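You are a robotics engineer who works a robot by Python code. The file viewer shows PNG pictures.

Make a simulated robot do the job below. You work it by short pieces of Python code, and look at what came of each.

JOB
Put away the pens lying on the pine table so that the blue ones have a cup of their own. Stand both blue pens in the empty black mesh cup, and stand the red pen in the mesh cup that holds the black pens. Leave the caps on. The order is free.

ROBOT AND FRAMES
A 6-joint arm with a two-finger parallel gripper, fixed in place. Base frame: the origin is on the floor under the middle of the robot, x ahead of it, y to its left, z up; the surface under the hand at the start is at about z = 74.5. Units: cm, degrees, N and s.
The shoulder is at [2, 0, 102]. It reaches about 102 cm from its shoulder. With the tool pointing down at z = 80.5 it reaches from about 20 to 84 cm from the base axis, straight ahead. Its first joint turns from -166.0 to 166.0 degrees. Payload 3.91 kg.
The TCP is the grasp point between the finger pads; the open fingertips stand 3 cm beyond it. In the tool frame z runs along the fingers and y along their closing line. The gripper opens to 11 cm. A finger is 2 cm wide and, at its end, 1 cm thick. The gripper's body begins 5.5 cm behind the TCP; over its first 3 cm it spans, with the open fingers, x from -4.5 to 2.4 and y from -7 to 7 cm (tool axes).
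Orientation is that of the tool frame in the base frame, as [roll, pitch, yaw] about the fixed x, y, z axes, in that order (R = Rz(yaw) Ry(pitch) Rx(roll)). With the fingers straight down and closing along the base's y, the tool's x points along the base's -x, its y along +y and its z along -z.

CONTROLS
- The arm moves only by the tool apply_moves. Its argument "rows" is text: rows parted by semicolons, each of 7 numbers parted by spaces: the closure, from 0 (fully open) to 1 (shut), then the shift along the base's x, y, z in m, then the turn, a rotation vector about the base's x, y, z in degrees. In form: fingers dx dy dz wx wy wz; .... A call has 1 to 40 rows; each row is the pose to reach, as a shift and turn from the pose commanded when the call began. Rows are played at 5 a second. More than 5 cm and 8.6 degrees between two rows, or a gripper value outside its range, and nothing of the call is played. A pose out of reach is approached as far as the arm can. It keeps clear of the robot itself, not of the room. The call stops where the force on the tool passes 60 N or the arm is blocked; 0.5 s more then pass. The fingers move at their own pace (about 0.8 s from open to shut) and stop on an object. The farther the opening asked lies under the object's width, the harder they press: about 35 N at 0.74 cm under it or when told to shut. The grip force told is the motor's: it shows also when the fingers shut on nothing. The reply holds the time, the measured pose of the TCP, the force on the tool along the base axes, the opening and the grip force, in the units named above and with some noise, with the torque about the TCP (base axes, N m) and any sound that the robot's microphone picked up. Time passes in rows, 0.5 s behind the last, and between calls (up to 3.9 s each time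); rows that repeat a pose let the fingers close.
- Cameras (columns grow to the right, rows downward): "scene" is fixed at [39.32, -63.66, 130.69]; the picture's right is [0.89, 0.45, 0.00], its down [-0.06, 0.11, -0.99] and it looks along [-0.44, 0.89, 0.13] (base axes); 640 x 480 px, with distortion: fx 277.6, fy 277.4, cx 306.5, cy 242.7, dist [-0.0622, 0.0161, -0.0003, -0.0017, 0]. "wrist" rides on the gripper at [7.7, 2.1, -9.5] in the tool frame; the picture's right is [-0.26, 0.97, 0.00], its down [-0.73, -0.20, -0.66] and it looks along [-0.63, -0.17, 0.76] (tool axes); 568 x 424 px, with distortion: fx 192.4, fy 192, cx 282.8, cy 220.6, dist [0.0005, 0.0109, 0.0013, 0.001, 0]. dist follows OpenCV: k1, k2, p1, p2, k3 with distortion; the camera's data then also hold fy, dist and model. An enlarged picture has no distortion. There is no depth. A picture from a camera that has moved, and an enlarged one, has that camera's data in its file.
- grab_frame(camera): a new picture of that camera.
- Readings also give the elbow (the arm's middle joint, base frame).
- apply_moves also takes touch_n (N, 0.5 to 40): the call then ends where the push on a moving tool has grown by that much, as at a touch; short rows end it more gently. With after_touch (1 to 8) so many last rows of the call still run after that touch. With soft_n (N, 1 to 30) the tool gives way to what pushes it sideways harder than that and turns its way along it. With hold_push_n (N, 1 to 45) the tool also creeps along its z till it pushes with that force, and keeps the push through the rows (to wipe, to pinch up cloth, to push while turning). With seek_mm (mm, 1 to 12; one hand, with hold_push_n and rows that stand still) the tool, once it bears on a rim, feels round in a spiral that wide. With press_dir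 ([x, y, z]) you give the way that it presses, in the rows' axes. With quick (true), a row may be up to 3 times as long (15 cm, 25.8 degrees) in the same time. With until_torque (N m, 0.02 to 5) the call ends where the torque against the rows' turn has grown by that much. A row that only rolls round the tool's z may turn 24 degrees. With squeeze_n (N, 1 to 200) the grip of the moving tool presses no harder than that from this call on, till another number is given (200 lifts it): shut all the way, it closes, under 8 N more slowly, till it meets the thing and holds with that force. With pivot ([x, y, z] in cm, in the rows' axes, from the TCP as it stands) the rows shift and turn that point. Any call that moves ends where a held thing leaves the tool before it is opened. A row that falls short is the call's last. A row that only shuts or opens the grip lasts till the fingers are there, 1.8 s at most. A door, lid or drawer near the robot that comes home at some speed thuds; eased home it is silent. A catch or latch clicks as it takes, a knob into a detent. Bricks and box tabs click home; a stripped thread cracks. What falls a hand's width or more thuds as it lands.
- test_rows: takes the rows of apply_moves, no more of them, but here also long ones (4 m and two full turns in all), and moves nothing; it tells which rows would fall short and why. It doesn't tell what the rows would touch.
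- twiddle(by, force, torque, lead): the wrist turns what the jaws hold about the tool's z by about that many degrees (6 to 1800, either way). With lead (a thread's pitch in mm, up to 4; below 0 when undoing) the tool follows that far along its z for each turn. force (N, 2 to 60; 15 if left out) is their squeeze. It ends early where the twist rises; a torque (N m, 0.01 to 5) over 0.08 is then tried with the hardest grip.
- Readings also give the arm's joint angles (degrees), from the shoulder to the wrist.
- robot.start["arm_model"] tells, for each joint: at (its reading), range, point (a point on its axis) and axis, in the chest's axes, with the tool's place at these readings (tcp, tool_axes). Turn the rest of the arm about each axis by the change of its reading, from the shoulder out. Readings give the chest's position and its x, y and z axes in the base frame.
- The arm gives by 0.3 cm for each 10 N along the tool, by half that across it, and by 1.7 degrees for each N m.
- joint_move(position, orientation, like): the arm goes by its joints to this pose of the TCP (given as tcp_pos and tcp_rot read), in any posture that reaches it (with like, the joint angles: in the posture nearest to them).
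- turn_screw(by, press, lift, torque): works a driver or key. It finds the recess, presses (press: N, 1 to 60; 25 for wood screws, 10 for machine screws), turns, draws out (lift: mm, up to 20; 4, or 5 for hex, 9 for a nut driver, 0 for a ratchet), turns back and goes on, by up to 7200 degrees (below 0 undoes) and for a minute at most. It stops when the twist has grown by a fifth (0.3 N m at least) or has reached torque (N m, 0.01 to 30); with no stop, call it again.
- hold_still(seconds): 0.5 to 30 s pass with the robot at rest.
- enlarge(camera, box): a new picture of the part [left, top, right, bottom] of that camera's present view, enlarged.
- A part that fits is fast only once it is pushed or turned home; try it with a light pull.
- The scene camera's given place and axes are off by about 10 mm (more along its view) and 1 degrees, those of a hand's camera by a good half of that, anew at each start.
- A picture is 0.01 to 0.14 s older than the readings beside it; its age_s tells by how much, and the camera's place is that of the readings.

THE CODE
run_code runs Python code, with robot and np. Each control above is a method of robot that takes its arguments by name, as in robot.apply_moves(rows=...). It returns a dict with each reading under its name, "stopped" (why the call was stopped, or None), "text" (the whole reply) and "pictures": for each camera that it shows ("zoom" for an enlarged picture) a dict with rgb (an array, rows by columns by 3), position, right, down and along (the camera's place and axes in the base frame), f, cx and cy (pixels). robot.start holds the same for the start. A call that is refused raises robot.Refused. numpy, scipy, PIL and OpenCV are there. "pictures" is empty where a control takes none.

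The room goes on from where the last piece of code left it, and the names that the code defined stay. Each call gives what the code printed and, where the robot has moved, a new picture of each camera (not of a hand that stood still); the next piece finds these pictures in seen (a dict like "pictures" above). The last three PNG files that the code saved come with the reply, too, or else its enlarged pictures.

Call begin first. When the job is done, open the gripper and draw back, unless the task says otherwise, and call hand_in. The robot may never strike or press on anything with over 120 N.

Request:
begin()

```text
The code runs in /workdir/runs/start0.
t: 0.0
tcp_pos: [22.78, 38.04, 108.22]
tcp_rot: [179.9, 0.0, 180.0]
contact_force: [-0.2, -0.7, 0.5]
torque: [-0.01, -0.01, 0.01]
width: 11.0
gripper_force: 0.2
joint angles: [-61.3, 12.4, 0.0, 95.2, 0.1, 72.2, 61.3]
elbow: [4.7, 5.51, 143.8]
chest position: [0.02, -0.02, 102.04]
chest axes: [[1.0, 0.0, 0.0], [0.0, 1.0, 0.0], [0.0, 0.0, 1.0]]
at 0 s; pictures: scene, wrist
```

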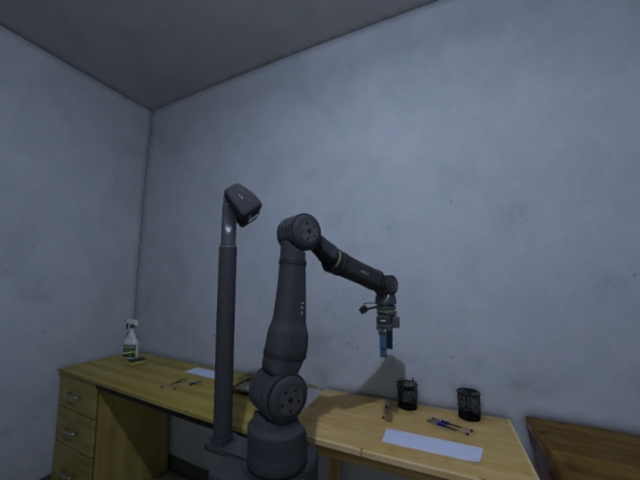

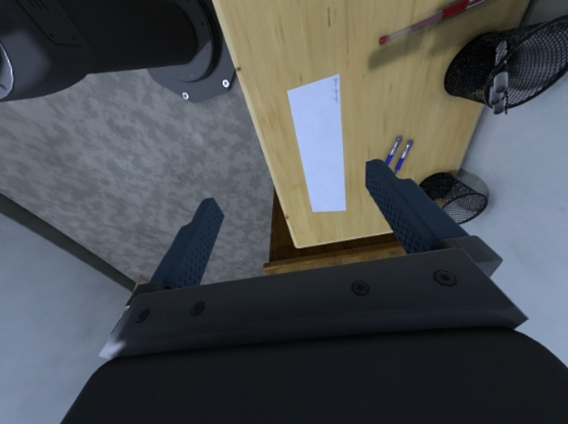

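```python
print(robot.start.keys())
print(robot.start['arm_model'])
for k,v in robot.start['pictures'].items():
    print(k,{a:b for a,b in v.items() if a!='rgb'})
r=robot.enlarge(camera='scene',box=[360,350,520,470])
from PIL import Image
Image.fromarray(r['pictures']['zoom']['rgb']).save('a.png')
print({a:b for a,b in r['pictures']['zoom'].items() if a!='rgb'})
r=robot.enlarge(camera='wrist',box=[348,0,568,240])
Image.fromarray(r['pictures']['zoom']['rgb']).save('b.png')
print({a:b for a,b in r['pictures']['zoom'].items() if a!='rgb'})
```

```text
dict_keys(['stopped', 'text', 't', 'tcp_pos', 'tcp_rot', 'contact_force', 'torque', 'width', 'gripper_force', 'joint angles', 'elbow', 'chest position', 'chest axes', 'pictures', 'arm_model'])
{'at': [-61.33, 12.44, 0.0, 95.2, 0.07, 72.23, 61.35], 'range': [[-164.0, 164.0], [-84.0, 118.0], [0.0, 0.0], [2.0, 152.0], [-164.0, 164.0], [-115.0, 115.0], [-172.0, 172.0]], 'point': [[2.0, 0.0, -17.0], [2.0, 0.0, 0.0], [3.3, 2.38, 12.3], [4.94, 5.37, 41.66], [10.35, 15.27, 34.92], [22.79, 38.01, 26.68], [22.79, 38.03, 19.68]], 'axis': [[0.0, 0.0, -1.0], [-0.8774, 0.4798, 0.0], [0.0, 0.0, 0.0], [-0.8774, 0.4798, 0.0], [0.4572, 0.8361, -0.3031], [-0.8772, 0.4801, 0.0011], [0.0001, 0.0025, -1.0]], 'slides': [False, False, False, False, False, False, False], 'tcp': [22.79, 38.07, 6.18], 'tool_axes': [[-1.0, 0.0007, -0.0001], [0.0007, 1.0, 0.0025], [0.0001, 0.0025, -1.0]]}
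scene {'position': array([ 39.32, -63.66, 130.69]), 'right': array([0.8938, 0.4485, 0.    ]), 'down': array([-0.0568,  0.1133, -0.9919]), 'along': array([-0.4449,  0.8866,  0.1267]), 'f': 277.6, 'cx': 306.5, 'cy': 242.7, 'fy': 277.4, 'dist': array([-0.0622,  0.0161, -0.0003, -0.0017,  0.    ]), 'model': 'radial', 'age_s': 0.091}
wrist {'position': array([ 15.17,  40.2 , 117.78]), 'right': array([0.2568, 0.9664, 0.0045]), 'down': array([ 0.7297, -0.197 ,  0.6548]), 'along': array([ 0.6337, -0.1648, -0.7559]), 'f': 192.4, 'cx': 282.8, 'cy': 220.6, 'fy': 192.0, 'dist': array([0.0005, 0.0109, 0.0013, 0.001 , 0.    ]), 'model': 'radial', 'age_s': 0.107}
{'position': array([ 39.32, -63.66, 130.69]), 'right': array([0.8938, 0.4485, 0.    ]), 'down': array([-0.0568,  0.1133, -0.9919]), 'along': array([-0.4449,  0.8866,  0.1267]), 'f': 1000.2, 'cx': -187.9, 'cy': -391.6, 'age_s': 0.091}
{'position': array([ 15.17,  40.2 , 117.78]), 'right': array([0.2568, 0.9664, 0.0045]), 'down': array([ 0.7297, -0.197 ,  0.6548]), 'along': array([ 0.6337, -0.1648, -0.7559]), 'f': 342.6, 'cx': 40.8, 'cy': 386.6, 'age_s': 0.107}
at 0 s; pictures: a.png, b.png
```

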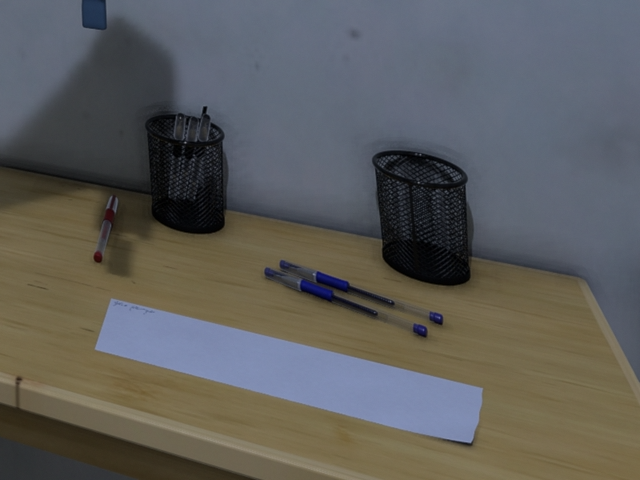

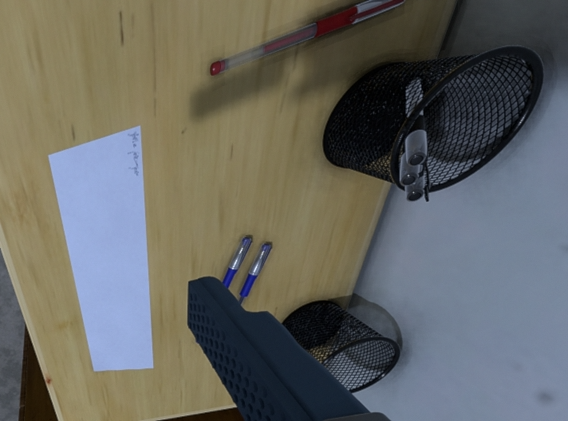

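```python
import cv2, numpy as np
from scipy.spatial.transform import Rotation as R
from PIL import Image
np.set_printoptions(precision=2,suppress=True,linewidth=150)
def Kmat(p): return np.array([[p['f'],0,p['cx']],[0,p.get('fy',p['f']),p['cy']],[0,0,1.]])
def ray(p,u,v):
    d=p.get('dist',None)
    if d is None: x=(u-p['cx'])/p['f']; y=(v-p['cy'])/p.get('fy',p['f'])
    else:
        x,y=cv2.undistortPoints(np.array([[[u,v]]],float),Kmat(p),np.array(d,float))[0,0]
    r=x*np.array(p['right'])+y*np.array(p['down'])+np.array(p['along'])
    return np.array(p['position'],float), r/np.linalg.norm(r)
def onz(p,u,v,z):
    o,d=ray(p,u,v); return o+d*(z-o[2])/d[2]
def proj(p,X):
    X=np.atleast_2d(np.array(X,float))-np.array(p['position'])
    C=np.stack([X@np.array(p['right']),X@np.array(p['down']),X@np.array(p['along'])],1)
    d=p.get('dist',np.zeros(5))
    return cv2.projectPoints(C,np.zeros(3),np.zeros(3),Kmat(p),np.array(d,float))[0][:,0,:]
def tri(obs):
    A=np.zeros((3,3));b=np.zeros(3)
    rs=[ray(*o) for o in obs]
    for o,d in rs:
        M=np.eye(3)-np.outer(d,d);A+=M;b+=M@o
    X=np.linalg.solve(A,b)
    return X,[round(float(np.linalg.norm((np.eye(3)-np.outer(d,d))@(X-o))),2) for o,d in rs]
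def zoom(cam,box,name=None):
    p=robot.enlarge(camera=cam,box=box)['pictures']['zoom']
    if name: Image.fromarray(p['rgb']).save(name)
    return p
zs=zoom('scene',[360,350,520,470]); zw=zoom('wrist',[348,0,568,240])
for n,a,b in [('red end',(98,257),(215,68)),('blue1 cap',(267,271),(248,239)),('blue2 cap',(283,264),(268,245)),('paper TL',(111,299),(140,126)),('paper BL',(95,350),(49,155)),('paper TR',(483,388),(153,369)),('paper BR',(472,443),(93,371))]:
    print(n,tri([(zs,*a),(zw,*b)]),onz(zs,*a,74.5),onz(zw,*b,74.5))
for n,a in [('blue1 end',(424,331)),('blue2 end',(440,319)),('red cap',(113,197)),('cupA base',(188,215)),('cupB base',(426,265)),('tablecorner',(585,279))]:
    print(n,onz(zs,*a,74.5))
z=zoom('scene',[100,310,340,430],'a.png')
```

```text
red end (array([16.23, 55.81, 74.49]), [1.74, 1.74]) [14.71 54.73 74.5 ] [17.89 56.39 74.5 ]
blue1 cap (array([32.7 , 59.83, 75.61]), [1.73, 1.73]) [31.27 59.83 74.5 ] [35.01 61.29 74.5 ]
blue2 cap (array([34.09, 62.2 , 75.61]), [1.68, 1.68]) [32.74 62.15 74.5 ] [36.41 63.77 74.5 ]
paper TL (array([18.83, 48.9 , 74.06]), [1.74, 1.74]) [17.47 46.96 74.5 ] [20.46 49.35 74.5 ]
paper BL (array([18.96, 39.46, 73.92]), [1.62, 1.62]) [17.7  37.64 74.5 ] [20.46 39.89 74.5 ]
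paper TR (array([50.03, 48.33, 75.16]), [1.52, 1.52]) [48.91 47.23 74.5 ] [52.53 49.09 74.5 ]
paper BR (array([48.18, 39.36, 75.18]), [1.37, 1.37]) [47.13 38.71 74.5 ] [50.43 39.73 74.5 ]
blue1 end [45.12 54.72 74.5 ]
blue2 end [46.69 57.73 74.5 ]
red cap [13.57 70.13 74.5 ]
cupA base [22.35 69.33 74.5 ]
cupB base [46.43 68.79 74.5 ]
tablecorner [61.   72.98 74.5 ]
at 0 s; pictures: a.png
```

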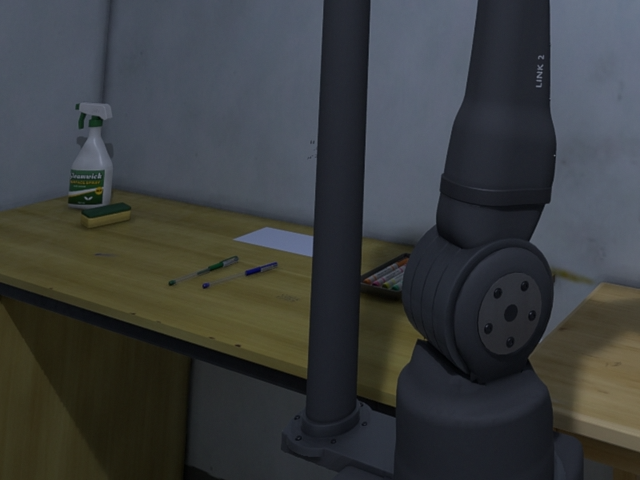

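```python
from scipy.spatial.transform import Slerp
def rpy2R(r): return R.from_euler('xyz',r,degrees=True)
S={'p':np.array([22.79,38.04,108.22]),'R':rpy2R([180,0,180]),'g':0.0}
views=[]
last=robot.start
def brief(r):
    print('t',r['t'],'pos',r['tcp_pos'],'rot',r['tcp_rot'],'F',r['contact_force'],'T',r['torque'],'w',r['width'],'gf',r['gripper_force'],'J',r['joint angles'],'stopped:',r['stopped'])
def mkrows(way,g=None,step=3.0,astep=6.0,hold=0):
    rows=[];p0,R0=S['p'],S['R'];g=S['g'] if g is None else g
    for p1,R1 in way:
        p1=np.array(p1,float)
        rv=(R1*R0.inv()).as_rotvec()
        n=max(1,int(np.ceil(max(np.linalg.norm(p1-p0)/step,np.degrees(np.linalg.norm(rv))/astep)-1e-9)))
        for i in range(1,n+1):
            rows.append((g,p0+(p1-p0)*i/n,R.from_rotvec(rv*i/n)*R0))
        p0,R0=p1,R1
    rows+= [rows[-1]]*hold
    return rows
def rowtext(rows):
    out=[]
    for g,p,Rr in rows:
        d=(p-S['p'])/100; w=(Rr*S['R'].inv()).as_rotvec(degrees=True)
        out.append('%.4f %.5f %.5f %.5f %.3f %.3f %.3f'%(g,*d,*w))
    return '; '.join(out)
def go(way,g=None,step=3.0,astep=6.0,hold=1,quiet=False,**kw):
    global last
    rows=mkrows(way,g,step,astep,hold)
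    while rows:
        ch,rows=rows[:40],rows[40:]
        r=robot.apply_moves(rows=rowtext(ch),**kw); last=r
        S['g']=ch[-1][0]
        if r['stopped']:
            S['p']=np.array(r['tcp_pos'],float);S['R']=rpy2R(r['tcp_rot']); print(r['text']); return r
        S['p'],S['R']=ch[-1][1],ch[-1][2]
    if not quiet: brief(r)
    e=np.array(r['tcp_pos'])-S['p']; ea=np.degrees((rpy2R(r['tcp_rot'])*S['R'].inv()).magnitude())
    if np.linalg.norm(e)>0.3 or ea>1: print('DEVIATION',e,ea,r['text'])
    return r
def test(way):
    rows=[(S['g'],np.array(p,float),Rr) for p,Rr in way]
    r=robot.test_rows(rows=rowtext(rows)); print(r['text']); return r
def toolR(az,tilt):
    # tool x (camera side) points to azimuth az when tilt=0; tilt>0 swings the fingers toward az (camera up)
    a,t=np.radians(az),np.radians(tilt)
    h=np.array([np.cos(a),np.sin(a),0]);up=np.array([0,0,1.])
    z=np.sin(t)*h-np.cos(t)*up; x=np.cos(t)*h+np.sin(t)*up
    return R.from_matrix(np.stack([x,np.cross(z,x),z],1))
def snap(name=None):
    r=robot.grab_frame(camera='wrist'); p=r['pictures']['wrist']
    p['tcp']=S['p'].copy();p['R']=S['R']
    views.append(p)
    if name: Image.fromarray(cv2.resize(p['rgb'],None,fx=2,fy=2,interpolation=cv2.INTER_CUBIC)).save(name)
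    return p
print(toolR(180,0).as_euler('xyz',degrees=True))
r=robot.grab_frame(camera='wrist');print(r.keys(),r['text'])
snap()
go([([28,52,104],toolR(200,15))],hold=2)
print(last['text'])
snap('a.png');
```

```text
[180.   0. 180.]
dict_keys(['stopped', 'text', 'taken', 'pictures']) taken
t 1.8 pos [27.82, 52.16, 103.97] rot [-179.9, -15.0, -160.0] F [0.5, 0.0, -0.4] T [-0.03, -0.01, 0.0] w 11.0 gf 0.0 J [-60.3, 39.0, 0.0, 65.1, 9.5, 87.4, 38.9] stopped: None
t: 1.8
tcp_pos: [27.82, 52.16, 103.97]
tcp_rot: [-179.9, -15.0, -160.0]
contact_force: [0.5, 0.0, -0.4]
mean force: [0.27, 0.83, 0.21]
torque: [-0.03, -0.01, 0.0]
width: 11.0
gripper_force: 0.0
joint angles: [-60.3, 39.0, 0.0, 65.1, 9.5, 87.4, 38.9]
elbow: [13.99, 20.86, 136.73]
joints allow a turn about the tool's z of: [130.0, -210.0]
chest position: [0.02, -0.01, 102.04]
chest axes: [[1.0, 0.0, 0.0], [0.0, 1.0, 0.0], [0.0, 0.0, 1.0]]
at 2 s; pictures: scene, wrist, a.png
```

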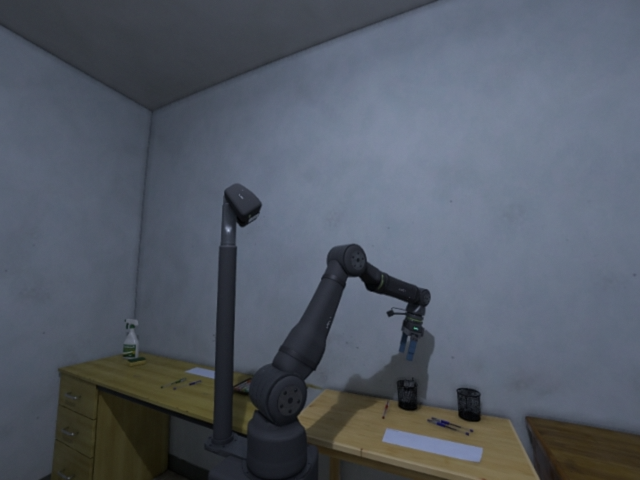

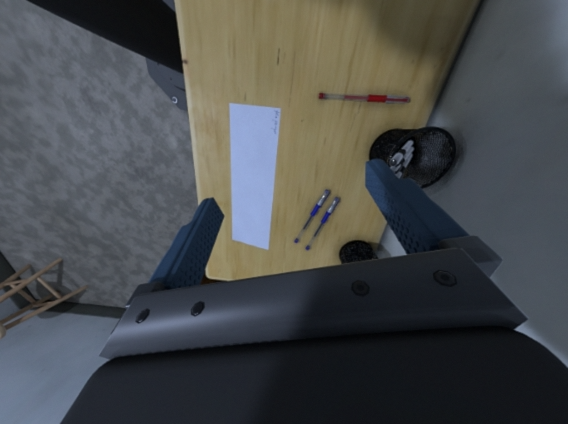

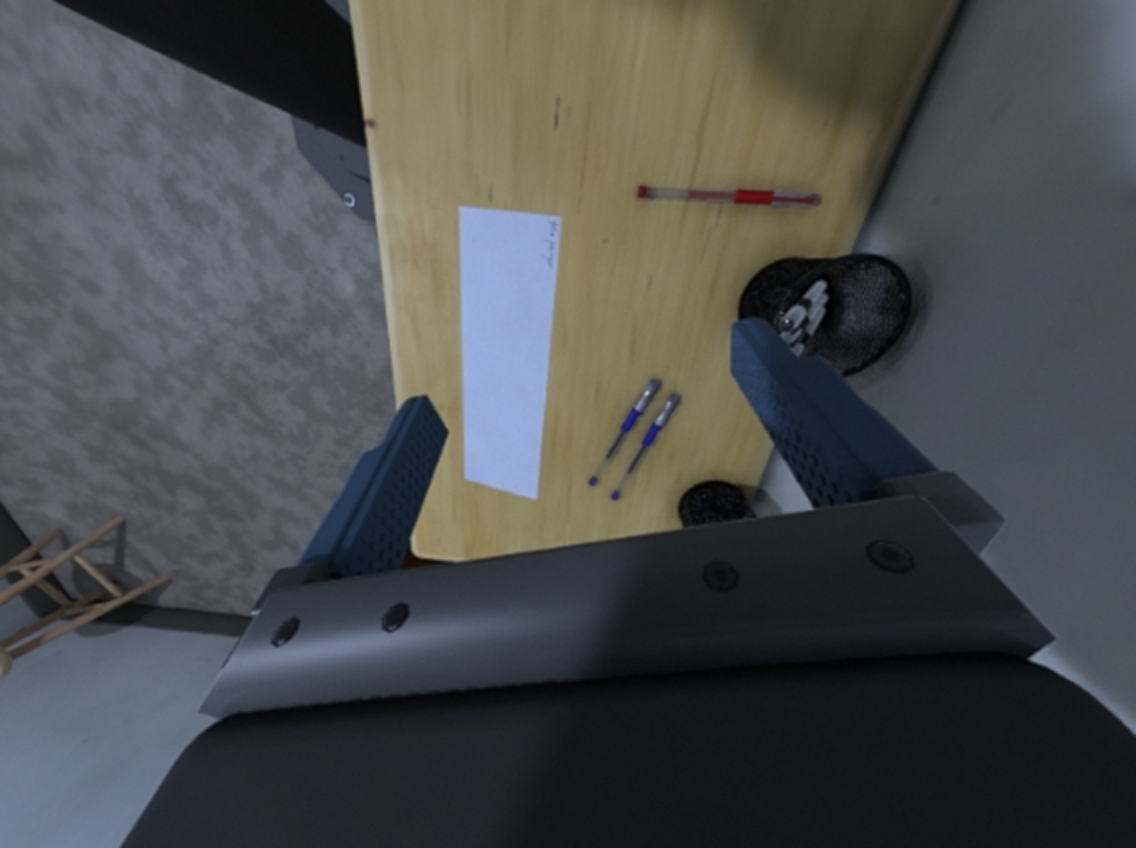

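```python
go([([33,56,104],toolR(270,10))],hold=2); snap('a.png')
go([([36,56,102],toolR(335,20))],hold=2); snap('b.png')
go([([24,54,100],toolR(335,35))],hold=2); snap('c.png');
```

```text
t 4.7 pos [32.91, 56.03, 104.03] rot [180.0, -10.0, -89.9] F [-1.6, 0.3, -0.3] T [0.03, -0.01, -0.02] w 11.0 gf 0.0 J [-62.6, 46.0, 0.0, 52.9, -4.6, 89.9, -27.1] stopped: None
t 7.5 pos [36.13, 56.24, 101.92] rot [179.8, -19.9, -24.8] F [0.1, 0.5, -1.0] T [0.02, 0.04, 0.02] w 11.0 gf 0.0 J [-65.0, 44.4, 0.0, 60.0, -20.6, 76.5, -85.2] stopped: None
t 8.9 pos [24.22, 54.01, 99.9] rot [179.9, -35.1, -25.1] F [0.3, -0.1, 0.0] T [0.01, 0.0, 0.01] w 11.0 gf 0.1 J [-79.0, 40.5, 0.0, 73.8, -34.7, 78.1, -64.7] stopped: None
at 9 s; pictures: scene, wrist, a.png, b.png, c.png
```

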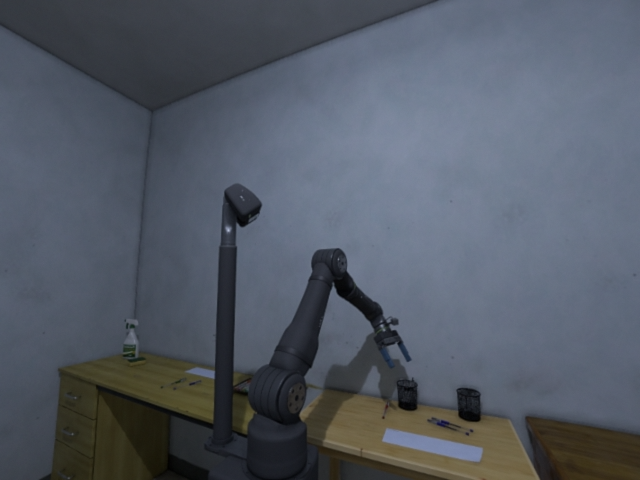

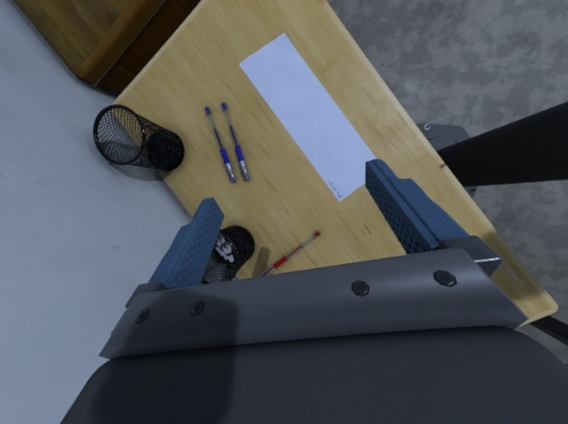

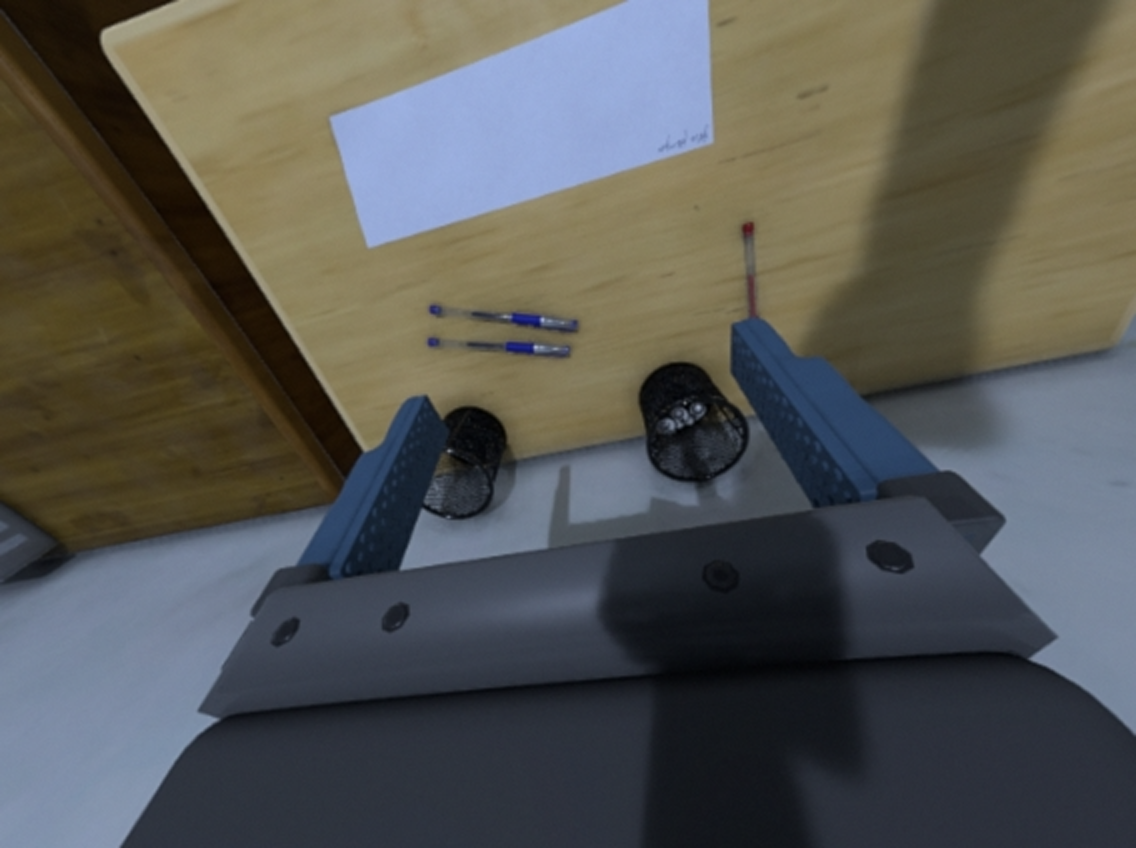

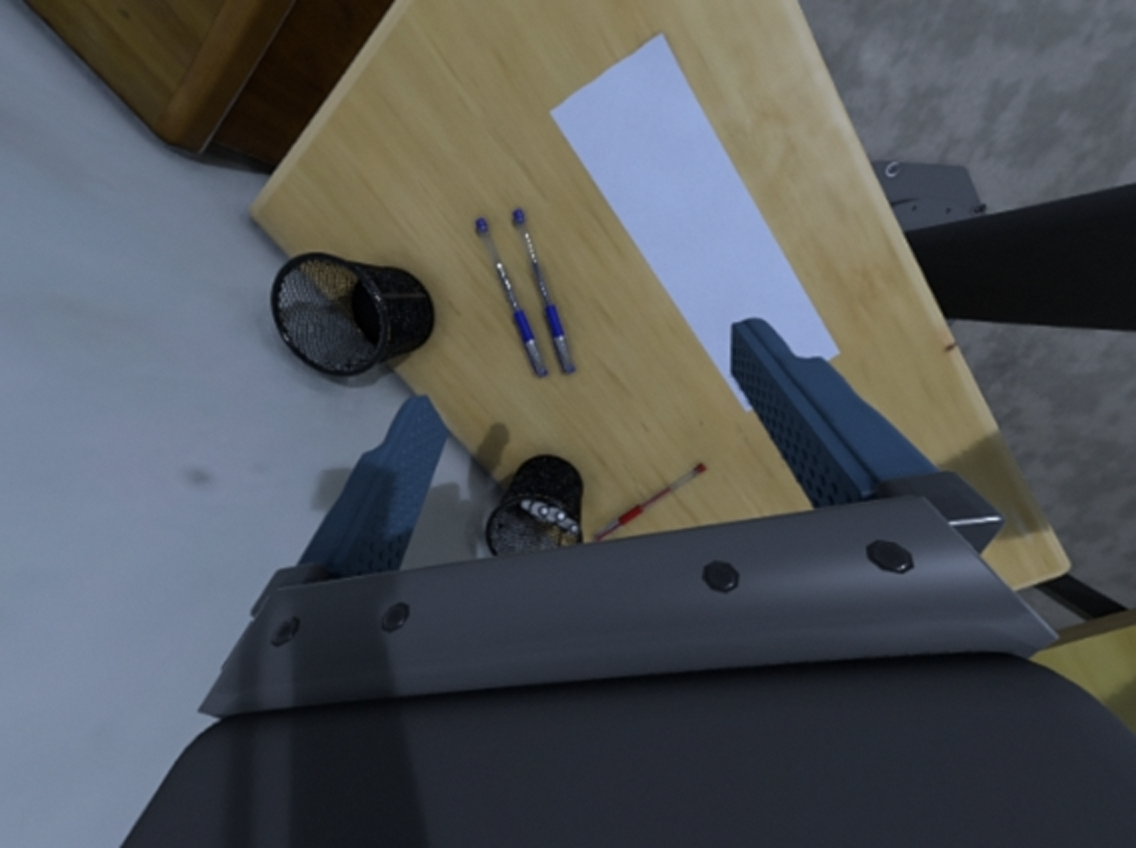

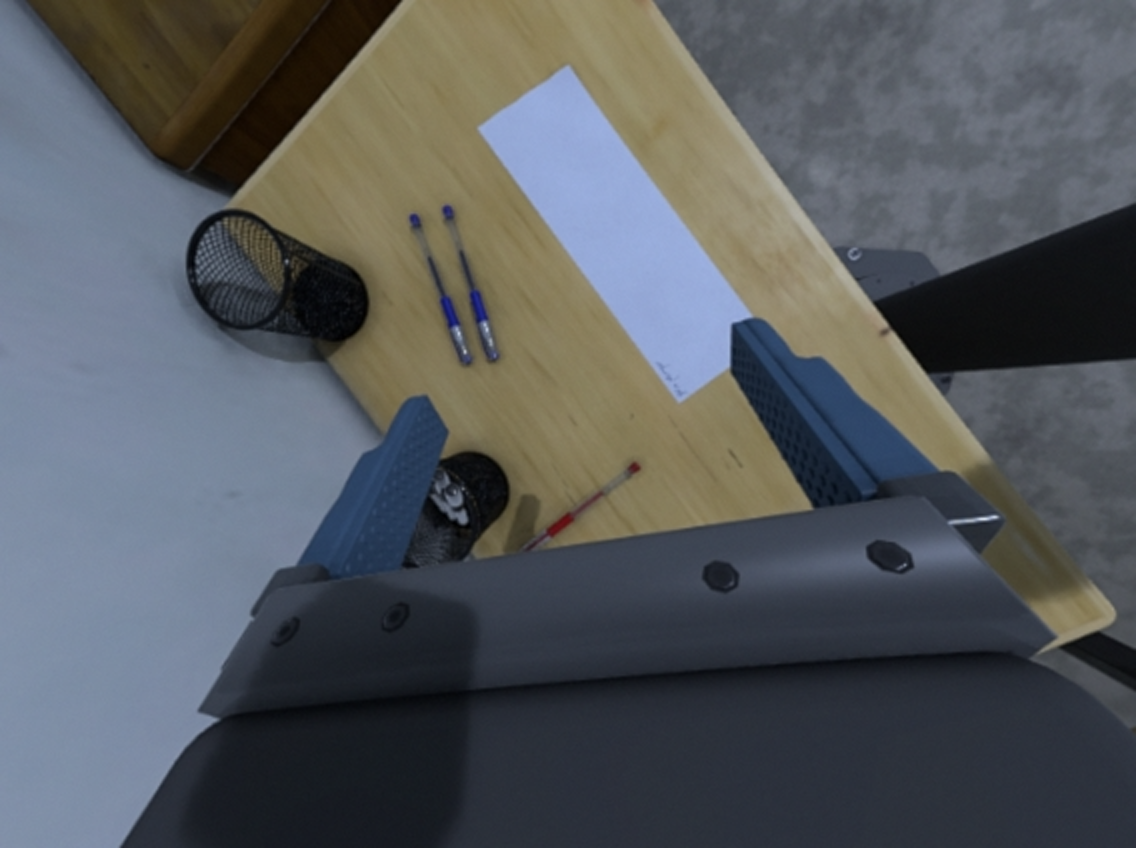

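```python
from scipy.optimize import least_squares
h=lambda d:{k:((u-0.5)/2,(v-0.5)/2) for k,(u,v) in d.items()}
OBS={0:dict(TL=(339.5,74),BL=(287,91),TR=(346,211),BR=(312.5,212),re=(383,41),b1c=(399,138),b2c=(411,142),knot=(238,69)),
1:h(dict(TL=(562,216),BL=(459,206),TR=(537,499),BR=(464,479),re=(643,191),b1e=(593,481),b2e=(616,495),b1c=(656,382),b2c=(676,397),rc=(818,200),knot=(370,123),spot=(605,241))),
2:h(dict(TL=(714,143),TR=(369,248),BR=(330,117),re=(748,229),b1e=(435,310),b2e=(433,342),b1c=(575,326),b2c=(567,351),spot=(697,207))),
3:h(dict(TR=(550,111),BR=(662,33),BL=(840,353),re=(700,467),b1e=(519,216),b2e=(481,226),b1c=(568,369),b2c=(541,372),rc=(599,537),knot=(950,346))),
4:h(dict(TR=(478,128),BR=(568,65),TL=(679,403),re=(634,468),b1e=(448,212),b2e=(415,220),b1c=(493,357),b2c=(466,360),knot=(885,331),spot=(632,415)))}
CAL=np.zeros(6)
def fix(p,c=None):
    c=CAL if c is None else c
    M=np.stack([p['right'],p['down'],p['along']],1)
    M2=M@R.from_rotvec(c[3:],degrees=True).as_matrix()
    q=dict(p);q['position']=np.array(p['position'])+M@c[:3];q['right'],q['down'],q['along']=M2.T
    return q
names=sorted({k for o in OBS.values() for k in o})
X0=np.array([tri([(views[i],*o[n]) for i,o in OBS.items() if n in o])[0] for n in names])
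def res(x):
    c=x[:6];X=x[6:].reshape(-1,3);out=[]
    for i,o in OBS.items():
        q=fix(views[i],c)
        for n,uv in o.items(): out+=list((proj(q,X[names.index(n)])[0]-uv)/0.5)
    return np.r_[out,c[:3]/0.5,c[3:]/0.6]
s=least_squares(res,np.r_[np.zeros(6),X0.ravel()])
print(s.x[:6],np.sqrt(np.mean(s.fun**2))*0.5, np.sqrt(np.diag(np.linalg.inv(s.jac.T@s.jac)))[:6])
CAL=s.x[:6];P=dict(zip(names,s.x[6:].reshape(-1,3)))
for n,x0 in zip(names,X0):print(n,P[n],x0)
```

```text
[-0.46 -0.03  0.67 -0.25  0.24 -0.89] 0.44397219642711794 [0.11 0.13 0.13 0.16 0.15 0.17]
BL [20.86 38.96 73.99] [20.46 39.43 75.06]
BR [50.6  39.41 74.3 ] [49.34 39.36 76.13]
TL [20.69 48.5  74.19] [20.38 48.73 76.74]
TR [52.54 48.66 73.96] [51.29 48.31 75.93]
b1c [35.   60.31 74.11] [34.62 59.98 75.45]
b1e [48.5  55.42 74.2 ] [48.29 54.92 74.55]
b2c [36.39 62.7  74.35] [36.02 62.3  75.67]
b2e [50.05 58.53 74.27] [49.94 58.02 74.55]
knot [15.61 31.2  73.69] [15.25 31.83 75.07]
rc [17.24 69.81 74.79] [17.11 70.03 75.04]
re [18.11 55.41 74.36] [17.99 55.42 75.78]
spot [22.22 52.64 73.62] [21.95 52.6  76.01]
at 9 s; pictures: none, as the robot has not moved
```

```python
def circ(c,r,n=90):
    t=np.linspace(0,2*np.pi,n);return np.stack([c[0]+r*np.cos(t),c[1]+r*np.sin(t),np.full(n,c[2])],1)
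def fitrim(obs,x0):
    def f(x):
        out=[]
        for p,pts in obs:
            for u,v in pts:
                X=onz(p,u,v,x[2]);out.append(np.hypot(X[0]-x[0],X[1]-x[1])-x[3])
        return out
    s=least_squares(f,x0);return s.x,np.sqrt(np.mean(s.fun**2))
h2=lambda L:[((u-0.5)/2,(v-0.5)/2) for u,v in L]
print(fitrim([(fix(views[3]),h2([(274,305),(285,268),(315,255),(355,272),(383,310),(378,355),(345,374),(300,355)])),(fix(views[4]),h2([(190,262),(202,226),(230,212),(266,226),(287,265),(280,308),(245,327),(205,305)])),(fix(views[2]),h2([(455,517),(485,505),(492,485),(428,510)]))],[50,69,84,4]))
print(fitrim([(fix(views[1]),h2([(865,257),(895,268),(910,300),(895,343),(850,373),(820,267)])),(fix(views[2]),h2([(700,479),(735,461),(746,432),(725,403),(650,452),(670,475)])),(fix(views[0]),[(524,25),(502,50),(492,88),(508,109)][:0]),(fix(views[3]),h2([(489,530),(497,510),(495,552)]))],[25,70,84,4]))
for i,(u,v) in [(2,(560,455)),(2,(900,390)),(2,(1100,349)),(3,(252,212)),(3,(400,375)),(3,(480,462)),(1,(860,238)),(1,(950,30))]:
    print(onz(fix(views[i]),u/2,v/2,74.0))
def crop(p,box,k=4,marks=[],lines=[],name=None):
    l,t,r,b=box
    im=cv2.resize(p['rgb'][t:b,l:r],None,fx=k,fy=k,interpolation=cv2.INTER_CUBIC).copy()
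    for L in lines:
        uv=(proj(p,L)-[l,t]+0.5)*k-0.5
        cv2.polylines(im,[np.round(uv*8).astype(np.int32)],False,(0,255,0),1,cv2.LINE_AA,3)
    for X in marks:
        uv=(proj(p,X)[0]-[l,t]+0.5)*k-0.5
        cv2.drawMarker(im,tuple(int(round(a)) for a in uv),(255,255,0),cv2.MARKER_CROSS,10,1)
    if name: Image.fromarray(im).save(name)
    return im
z=zoom('scene',[385,365,435,420],'a.png')
z=zoom('scene',[360,305,430,380],'b.png')
```

```text
(array([50.27, 70.85, 83.44,  4.34]), np.float64(0.1348715493502771))
(array([25.72, 70.47, 83.95,  4.29]), np.float64(0.10848564856561126))
[40.45 75.63 74.  ]
[ 2.56 74.93 74.  ]
[-13.75  74.24  74.  ]
[64.38 75.05 74.  ]
[45.23 75.06 74.  ]
[32.61 74.91 74.  ]
[19.6  75.08 74.  ]
[ 6.76 74.91 74.  ]
at 9 s; pictures: a.png, b.png
```

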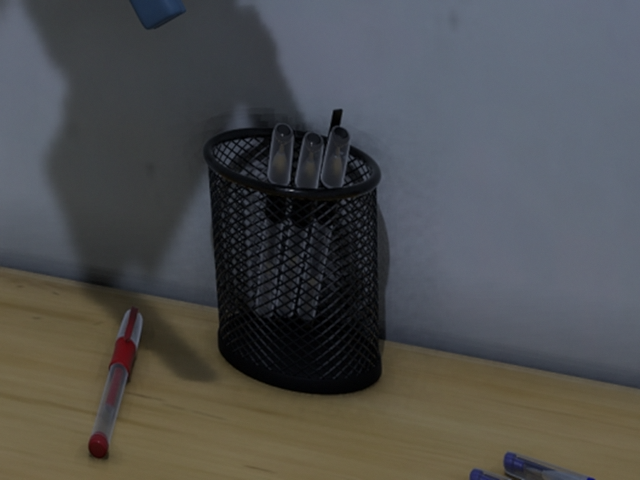

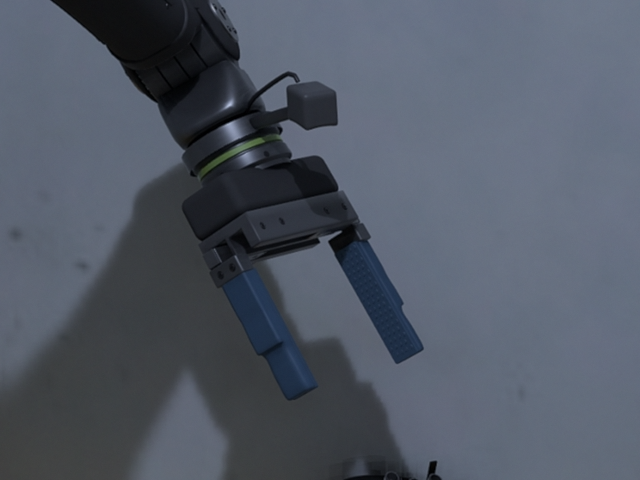

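```python
def tcp_for(G,Rr,off=(0,0,2.4)): return np.array(G,float)-Rr.apply(off)
d1=(P['b1e']-P['b1c']);d1[2]=0;d1/=np.linalg.norm(d1)
az1=np.degrees(np.arctan2(d1[1],d1[0]));G1=P['b1c']+5.3*d1;print(az1,G1)
R1=toolR(az1,15)
go([(tcp_for([G1[0],G1[1],93],R1),R1)],g=0.76,hold=1)
go([(tcp_for([G1[0],G1[1],83],R1),R1)],hold=3,step=2)
snap('a.png');
z=zoom('scene',[390,360,490,450],'b.png')
```

```text
-19.89852454723332 [39.99 58.5  74.11]
t 10.8 pos [39.6, 58.66, 95.33] rot [179.6, -15.0, -19.7] F [0.8, 0.2, -0.2] T [0.01, -0.05, 0.02] w 2.67 gf 0.0 J [-61.7, 52.4, 0.0, 55.1, -15.7, 71.2, -93.5] stopped: None
t 12.4 pos [39.51, 58.7, 85.35] rot [179.6, -15.1, -19.7] F [0.3, 0.0, 0.5] T [0.02, 0.01, 0.02] w 2.67 gf 0.0 J [-61.8, 59.2, 0.0, 58.0, -17.0, 61.9, -90.4] stopped: None
at 12 s; pictures: scene, wrist, a.png, b.png
```

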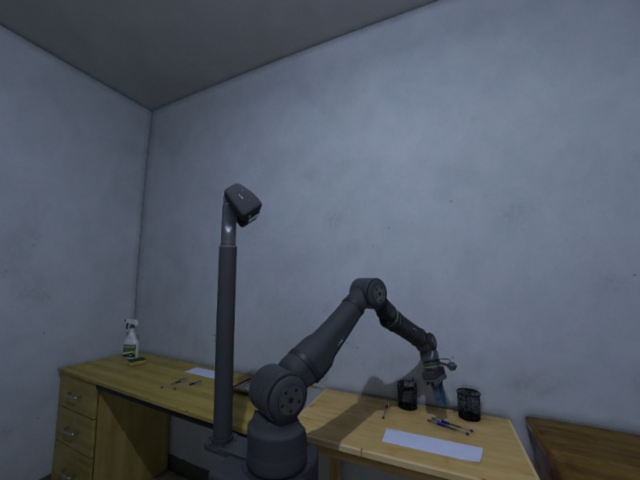

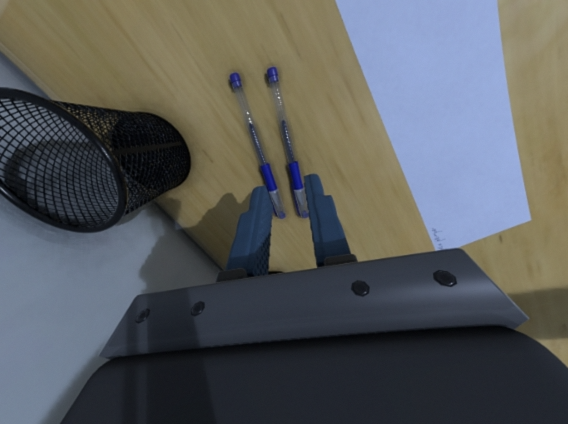

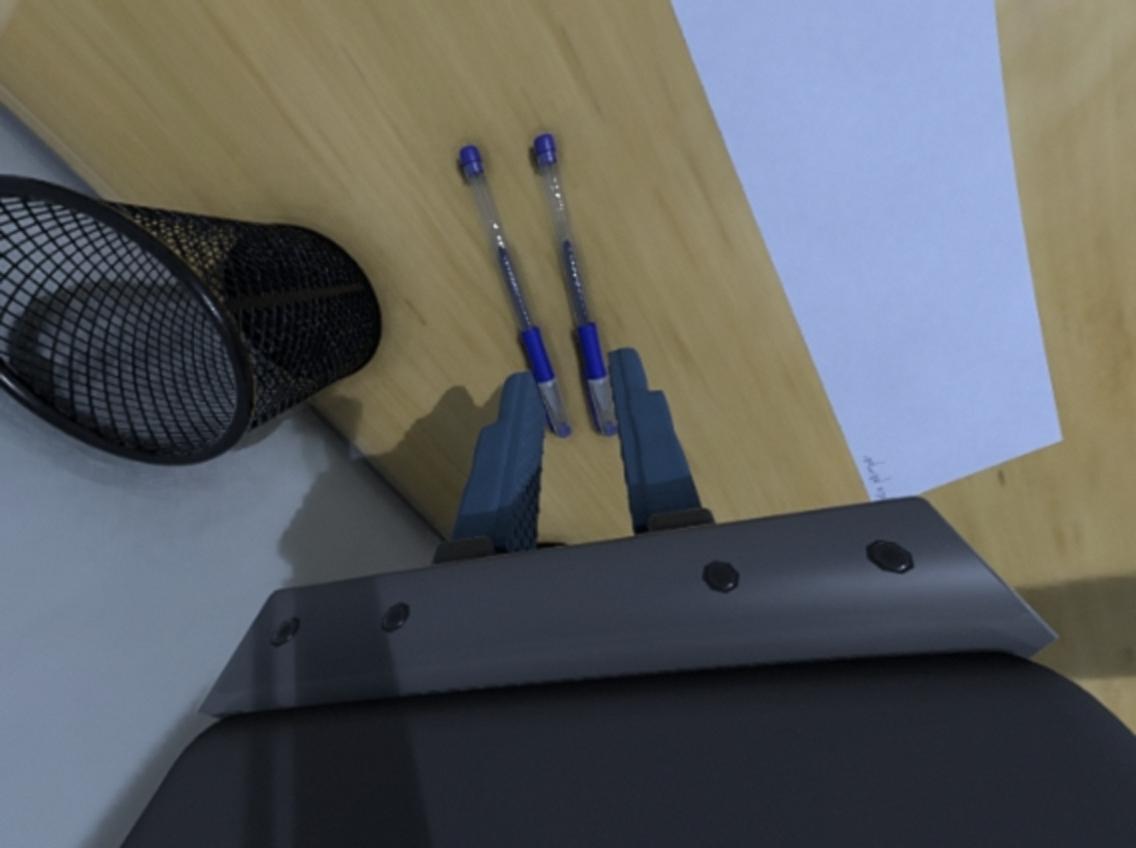

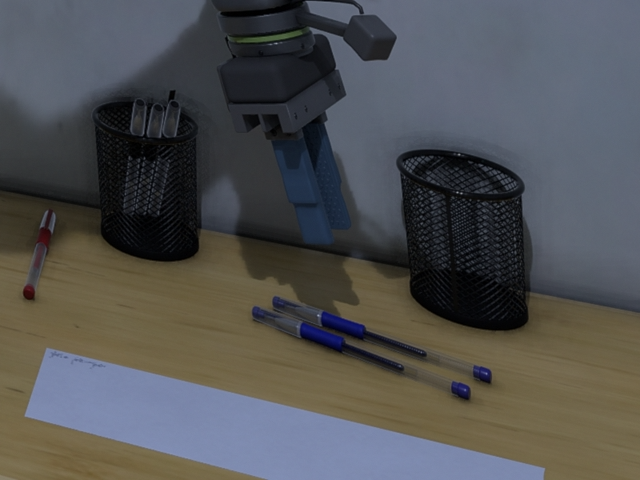

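```python
OBS[5]=h(dict(BL=(1062,440),b1e=(545,149),b2e=(471,160),b1c=(609,430),b2c=(563,431)))
def solve():
    global CAL,P,names
    names=sorted({k for o in OBS.values() for k in o})
    X0=np.array([tri([(fix(views[i]),*o[n]) for i,o in OBS.items() if n in o])[0] for n in names])
    s=least_squares(res,np.r_[CAL,X0.ravel()])
    print(s.x[:6],np.sqrt(np.mean(s.fun**2))*0.5, np.sqrt(np.diag(np.linalg.inv(s.jac.T@s.jac)))[:6])
    CAL=s.x[:6];P=dict(zip(names,s.x[6:].reshape(-1,3)))
    for n in names:print(n,P[n])
solve()
# camera in the tool frame
r=robot.hold_still(seconds=0.5)
p0=robot.start['pictures']['wrist'];Rt=rpy2R(robot.start['tcp_rot'])
camT=dict(p0);camT['position']=Rt.inv().apply(p0['position']-np.array(robot.start['tcp_pos']))
for k in ['right','down','along']:camT[k]=Rt.inv().apply(p0[k])
print(camT['position'],camT['right'],camT['along'],fix(camT)['position'])
def fing(w): return [np.array([[1,s*w/2,-4],[1,s*w/2,3],[-1,s*w/2,3],[-1,s*w/2,-4]]) for s in(1,-1)]+[np.array([[1,s*w/2,3],[1,s*(w/2+1),3],[1,s*(w/2+1),0]]) for s in (1,-1)]
q=fix(camT);q['rgb']=views[5]['rgb'];crop(q,(220,150,380,290),6,lines=fing(2.67),name='a.png')
q['rgb']=views[4]['rgb'];crop(q,(140,140,460,300),4,lines=fing(11),name='b.png');
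```

```text
[-0.5  -0.02  0.65 -0.24  0.26 -0.75] 0.449009028453005 [0.08 0.1  0.13 0.11 0.13 0.15]
BL [20.84 39.05 74.25]
BR [50.54 39.39 74.36]
TL [20.69 48.53 74.32]
TR [52.49 48.62 74.03]
b1c [34.9  60.17 74.62]
b1e [48.53 55.41 74.16]
b2c [36.32 62.58 74.67]
b2e [50.15 58.54 74.14]
knot [15.58 31.28 73.81]
rc [17.27 69.84 74.84]
re [18.13 55.43 74.47]
spot [22.22 52.66 73.76]
[ 7.61  2.18 -9.56] [-0.26  0.97 -0.  ] [-0.63 -0.17  0.76] [ 7.34  1.59 -9.05]
at 13 s; pictures: scene, wrist, a.png, b.png
```

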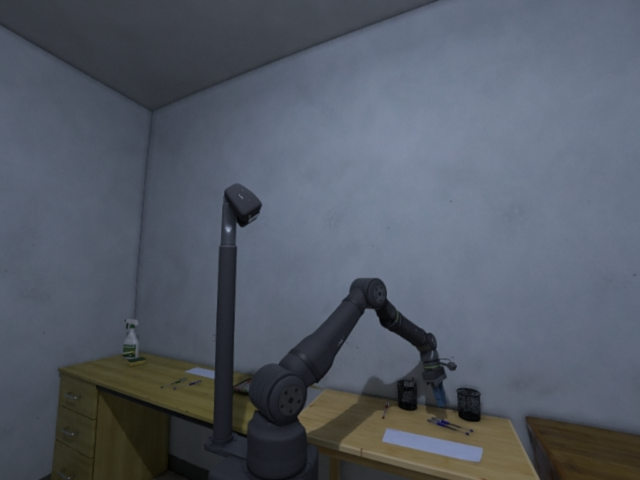

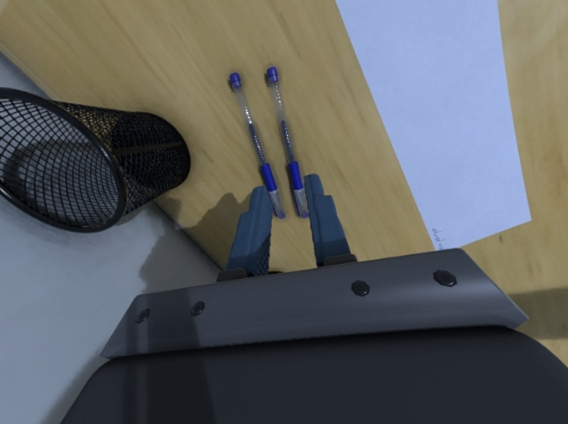

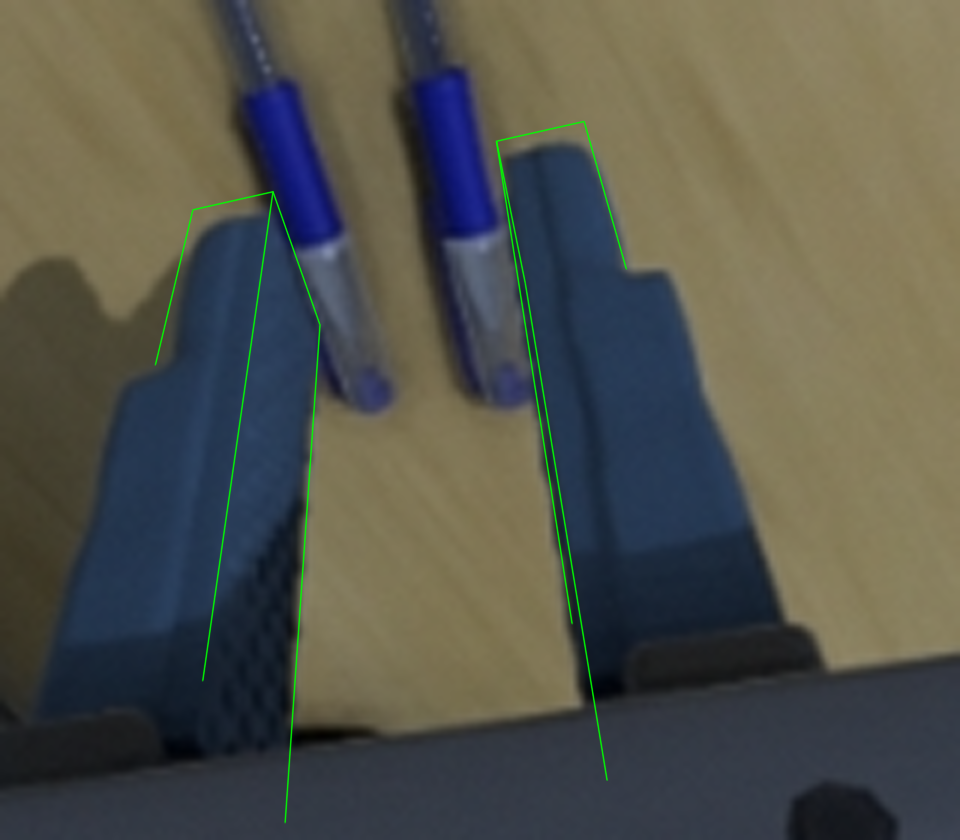

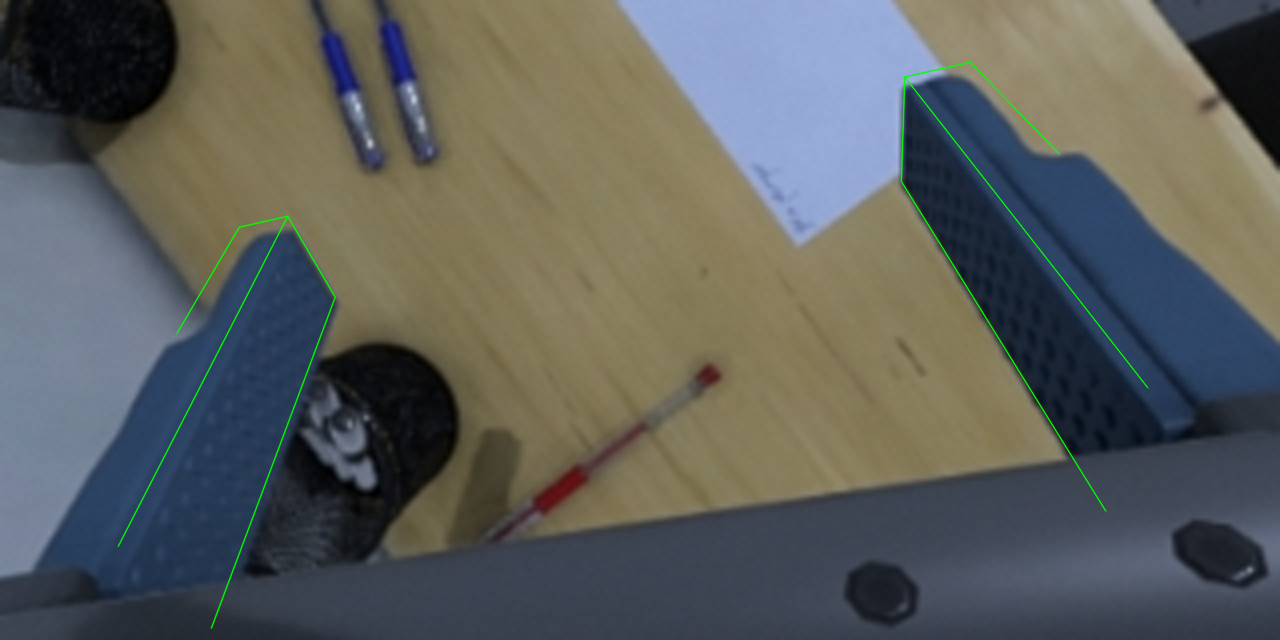

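```python
go([(tcp_for([36,53.3,76.6],R1),R1)],hold=2,step=2)
r=go([([S['p'][0],S['p'][1],76.6],R1)],step=0.15,touch_n=2.0,hold=1)
brief(r)
zt=r['tcp_pos'][2]-3*np.cos(np.radians(15))-1*np.sin(np.radians(15));print('table',zt)
go([(S['p']+[0,0,4],R1)],hold=1)
```

```text
t 14.4 pos [35.39, 53.67, 78.87] rot [179.7, -15.1, -19.7] F [-0.1, -0.3, 0.3] T [0.02, -0.02, -0.01] w 2.67 gf 0.0 J [-63.0, 57.6, 0.0, 72.9, -19.9, 49.5, -84.2] stopped: None
t: 17.0
tcp_pos: [35.49, 53.51, 77.71]
tcp_rot: [179.7, -15.1, -19.7]
contact_force: [-0.2, 0.3, 0.3]
torque: [-0.01, 0.01, 0.0]
width: 2.67
gripper_force: 0.1
joint angles: [-62.9, 58.9, 0.0, 72.8, -20.2, 48.5, -83.8]
elbow: [17.73, 30.62, 126.28]
joints allow a turn about the tool's z of: [250.0, -80.0]
chest position: [0.02, -0.02, 102.04]
chest axes: [[1.0, 0.0, 0.0], [0.0, 1.0, 0.0], [0.0, 0.0, 1.0]]
stopped in row 11: the force on the tool changed by as much as was asked; the commanded pose now lies on the row's line, as far along as the tool got
t 17.0 pos [35.49, 53.51, 77.71] rot [179.7, -15.1, -19.7] F [-0.2, 0.3, 0.3] T [-0.01, 0.01, 0.0] w 2.67 gf 0.1 J [-62.9, 58.9, 0.0, 72.8, -20.2, 48.5, -83.8] stopped: stopped in row 11: the force on the tool changed by as much as was asked; the commanded pose now lies on the row's line, as far along as the tool got
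table 74.55340347603025
t 17.9 pos [35.52, 53.56, 81.68] rot [-179.8, -14.6, -19.9] F [-0.4, 0.2, -0.4] T [0.0, 0.0, 0.0] w 2.67 gf 0.1 J [-62.7, 54.9, 0.0, 73.2, -18.8, 51.3, -85.7] stopped: None
at 18 s; pictures: scene, wrist
```

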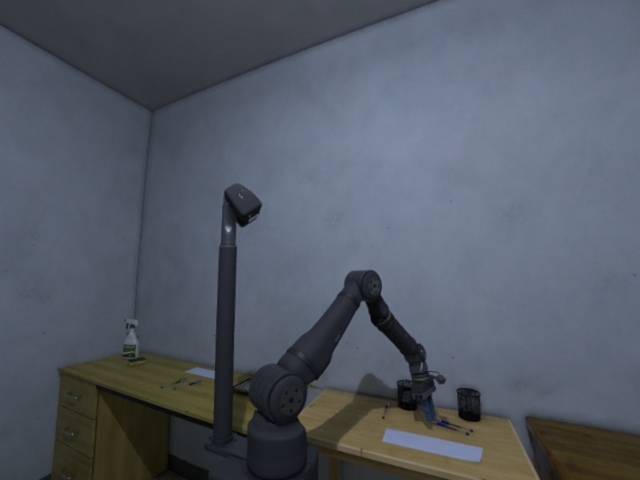

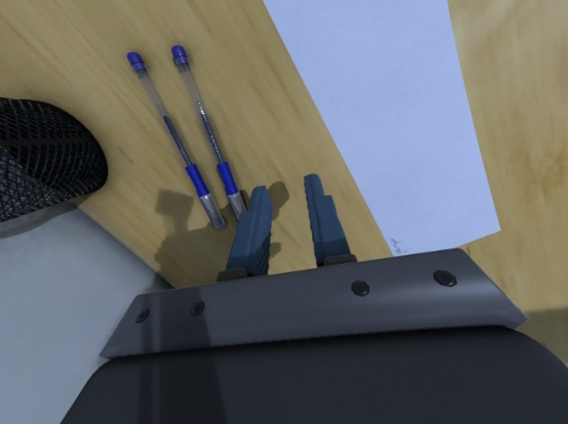

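```python
S['R']=R1*rpy2R([179.7,-15.1,-19.7]).inv()*R1
def go(way,g=None,step=3.0,astep=6.0,hold=1,quiet=False,**kw):
    global last
    rows=mkrows(way,g,step,astep,hold)
    while rows:
        ch,rows=rows[:40],rows[40:]
        r=robot.apply_moves(rows=rowtext(ch),**kw); last=r
        S['g']=ch[-1][0]
        if r['stopped']:
            m=np.array(r['tcp_pos'],float);Rm=rpy2R(r['tcp_rot'])
            k=int(np.argmin([np.linalg.norm(c[1]-m)+0.2*np.degrees((c[2]*Rm.inv()).magnitude()) for c in ch]))
            S['p']=m; S['R']=ch[k][2] if np.degrees((ch[k][2]*Rm.inv()).magnitude())<1 else Rm
            brief(r); return r
        S['p'],S['R']=ch[-1][1],ch[-1][2]
    if not quiet: brief(r)
    e=np.array(r['tcp_pos'])-S['p']; ea=np.degrees((rpy2R(r['tcp_rot'])*S['R'].inv()).magnitude())
    if np.linalg.norm(e)>0.4 or ea>1: print('DEVIATION',e,ea,r['text'])
    return r
snap()
OBS[6]=dict(BL=(500,231),b1e=(179.5,54),b2e=(135.5,61),b2c=(219,224))
ZK=dict(TL=74.52,BL=74.52,TR=74.52,BR=74.52,spot=74.5,b1e=75.0,b2e=75.0,re=75.0,b1c=75.05,b2c=75.05,rc=75.05)
res0=res
def res(x):
    X=x[6:].reshape(-1,3)
    return np.r_[res0(x),[(X[names.index(n)][2]-z)/0.1 for n,z in ZK.items()]]
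solve()
for i,pts in [(6,[(224,162),(232,194),(191,165),(203,196)]),(5,[(293,161.5),(297.5,189.5),(264.5,164),(272,190)])]:
    print([onz(fix(views[i]),u,v,75.05) for u,v in pts])
```

```text
[-0.37  0.08  0.31 -0.25 -0.04 -0.4 ] 0.494417904950576 [0.06 0.06 0.06 0.08 0.08 0.09]
BL [20.69 39.18 74.6 ]
BR [50.45 39.19 74.55]
TL [20.59 48.6  74.58]
TR [52.34 48.46 74.49]
b1c [34.9  60.12 75.01]
b1e [48.38 55.24 74.87]
b2c [36.29 62.5  75.04]
b2e [49.99 58.34 74.9 ]
knot [15.39 31.43 74.13]
rc [17.34 69.99 75.06]
re [18.14 55.5  74.98]
spot [22.19 52.7  74.49]
[array([40.72, 57.62, 75.05]), array([37.98, 59.01, 75.05]), array([42.24, 60.42, 75.05]), array([39.42, 61.64, 75.05])]
[array([40.93, 57.82, 75.05]), array([38.03, 59.07, 75.05]), array([42.42, 60.55, 75.05]), array([39.57, 61.57, 75.05])]
at 18 s; pictures: none, as the robot has not moved
```

```python
d1=(P['b1e']-P['b1c']);d1[2]=0;d1/=np.linalg.norm(d1)
az1=np.degrees(np.arctan2(d1[1],d1[0]));G1=P['b1c']+4.9*d1;print(az1,G1)
R1=toolR(az1,15)
T1=tcp_for(G1,R1,(0,0,2.7));T1[2]=77.83;print(T1)
go([(T1+[0,0,4],R1)],g=0.815,step=2,hold=1)
go([(T1+[0,0,1.6],R1)],step=1,hold=3)
p=snap()
def fingW(w,p=None,Rr=None):
    p=S['p'] if p is None else p;Rr=S['R'] if Rr is None else Rr
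    return [Rr.apply(L)+p for L in fing(w)]
crop(fix(p),(200,90,380,270),5,lines=fingW(2.0,T1,R1)+[np.array([P['b1c'],P['b1e']])],name='a.png')
z=zoom('scene',[415,395,475,440],'b.png')
```

```text
-19.90869413495896 [39.51 58.46 75.01]
[38.85 58.69 77.83]
t 19.0 pos [38.96, 58.78, 81.65] rot [179.6, -15.0, -19.8] F [-0.4, 0.3, 0.1] T [0.0, 0.03, 0.01] w 2.09 gf 0.0 J [-62.2, 61.9, 0.0, 58.6, -17.4, 59.0, -89.0] stopped: None
t 20.3 pos [38.85, 58.63, 79.38] rot [179.6, -15.0, -19.8] F [0.4, -0.3, -0.2] T [-0.02, -0.01, 0.02] w 2.09 gf 0.1 J [-62.3, 63.8, 0.0, 58.8, -17.9, 57.0, -88.1] stopped: None
at 20 s; pictures: scene, wrist, a.png, b.png
```

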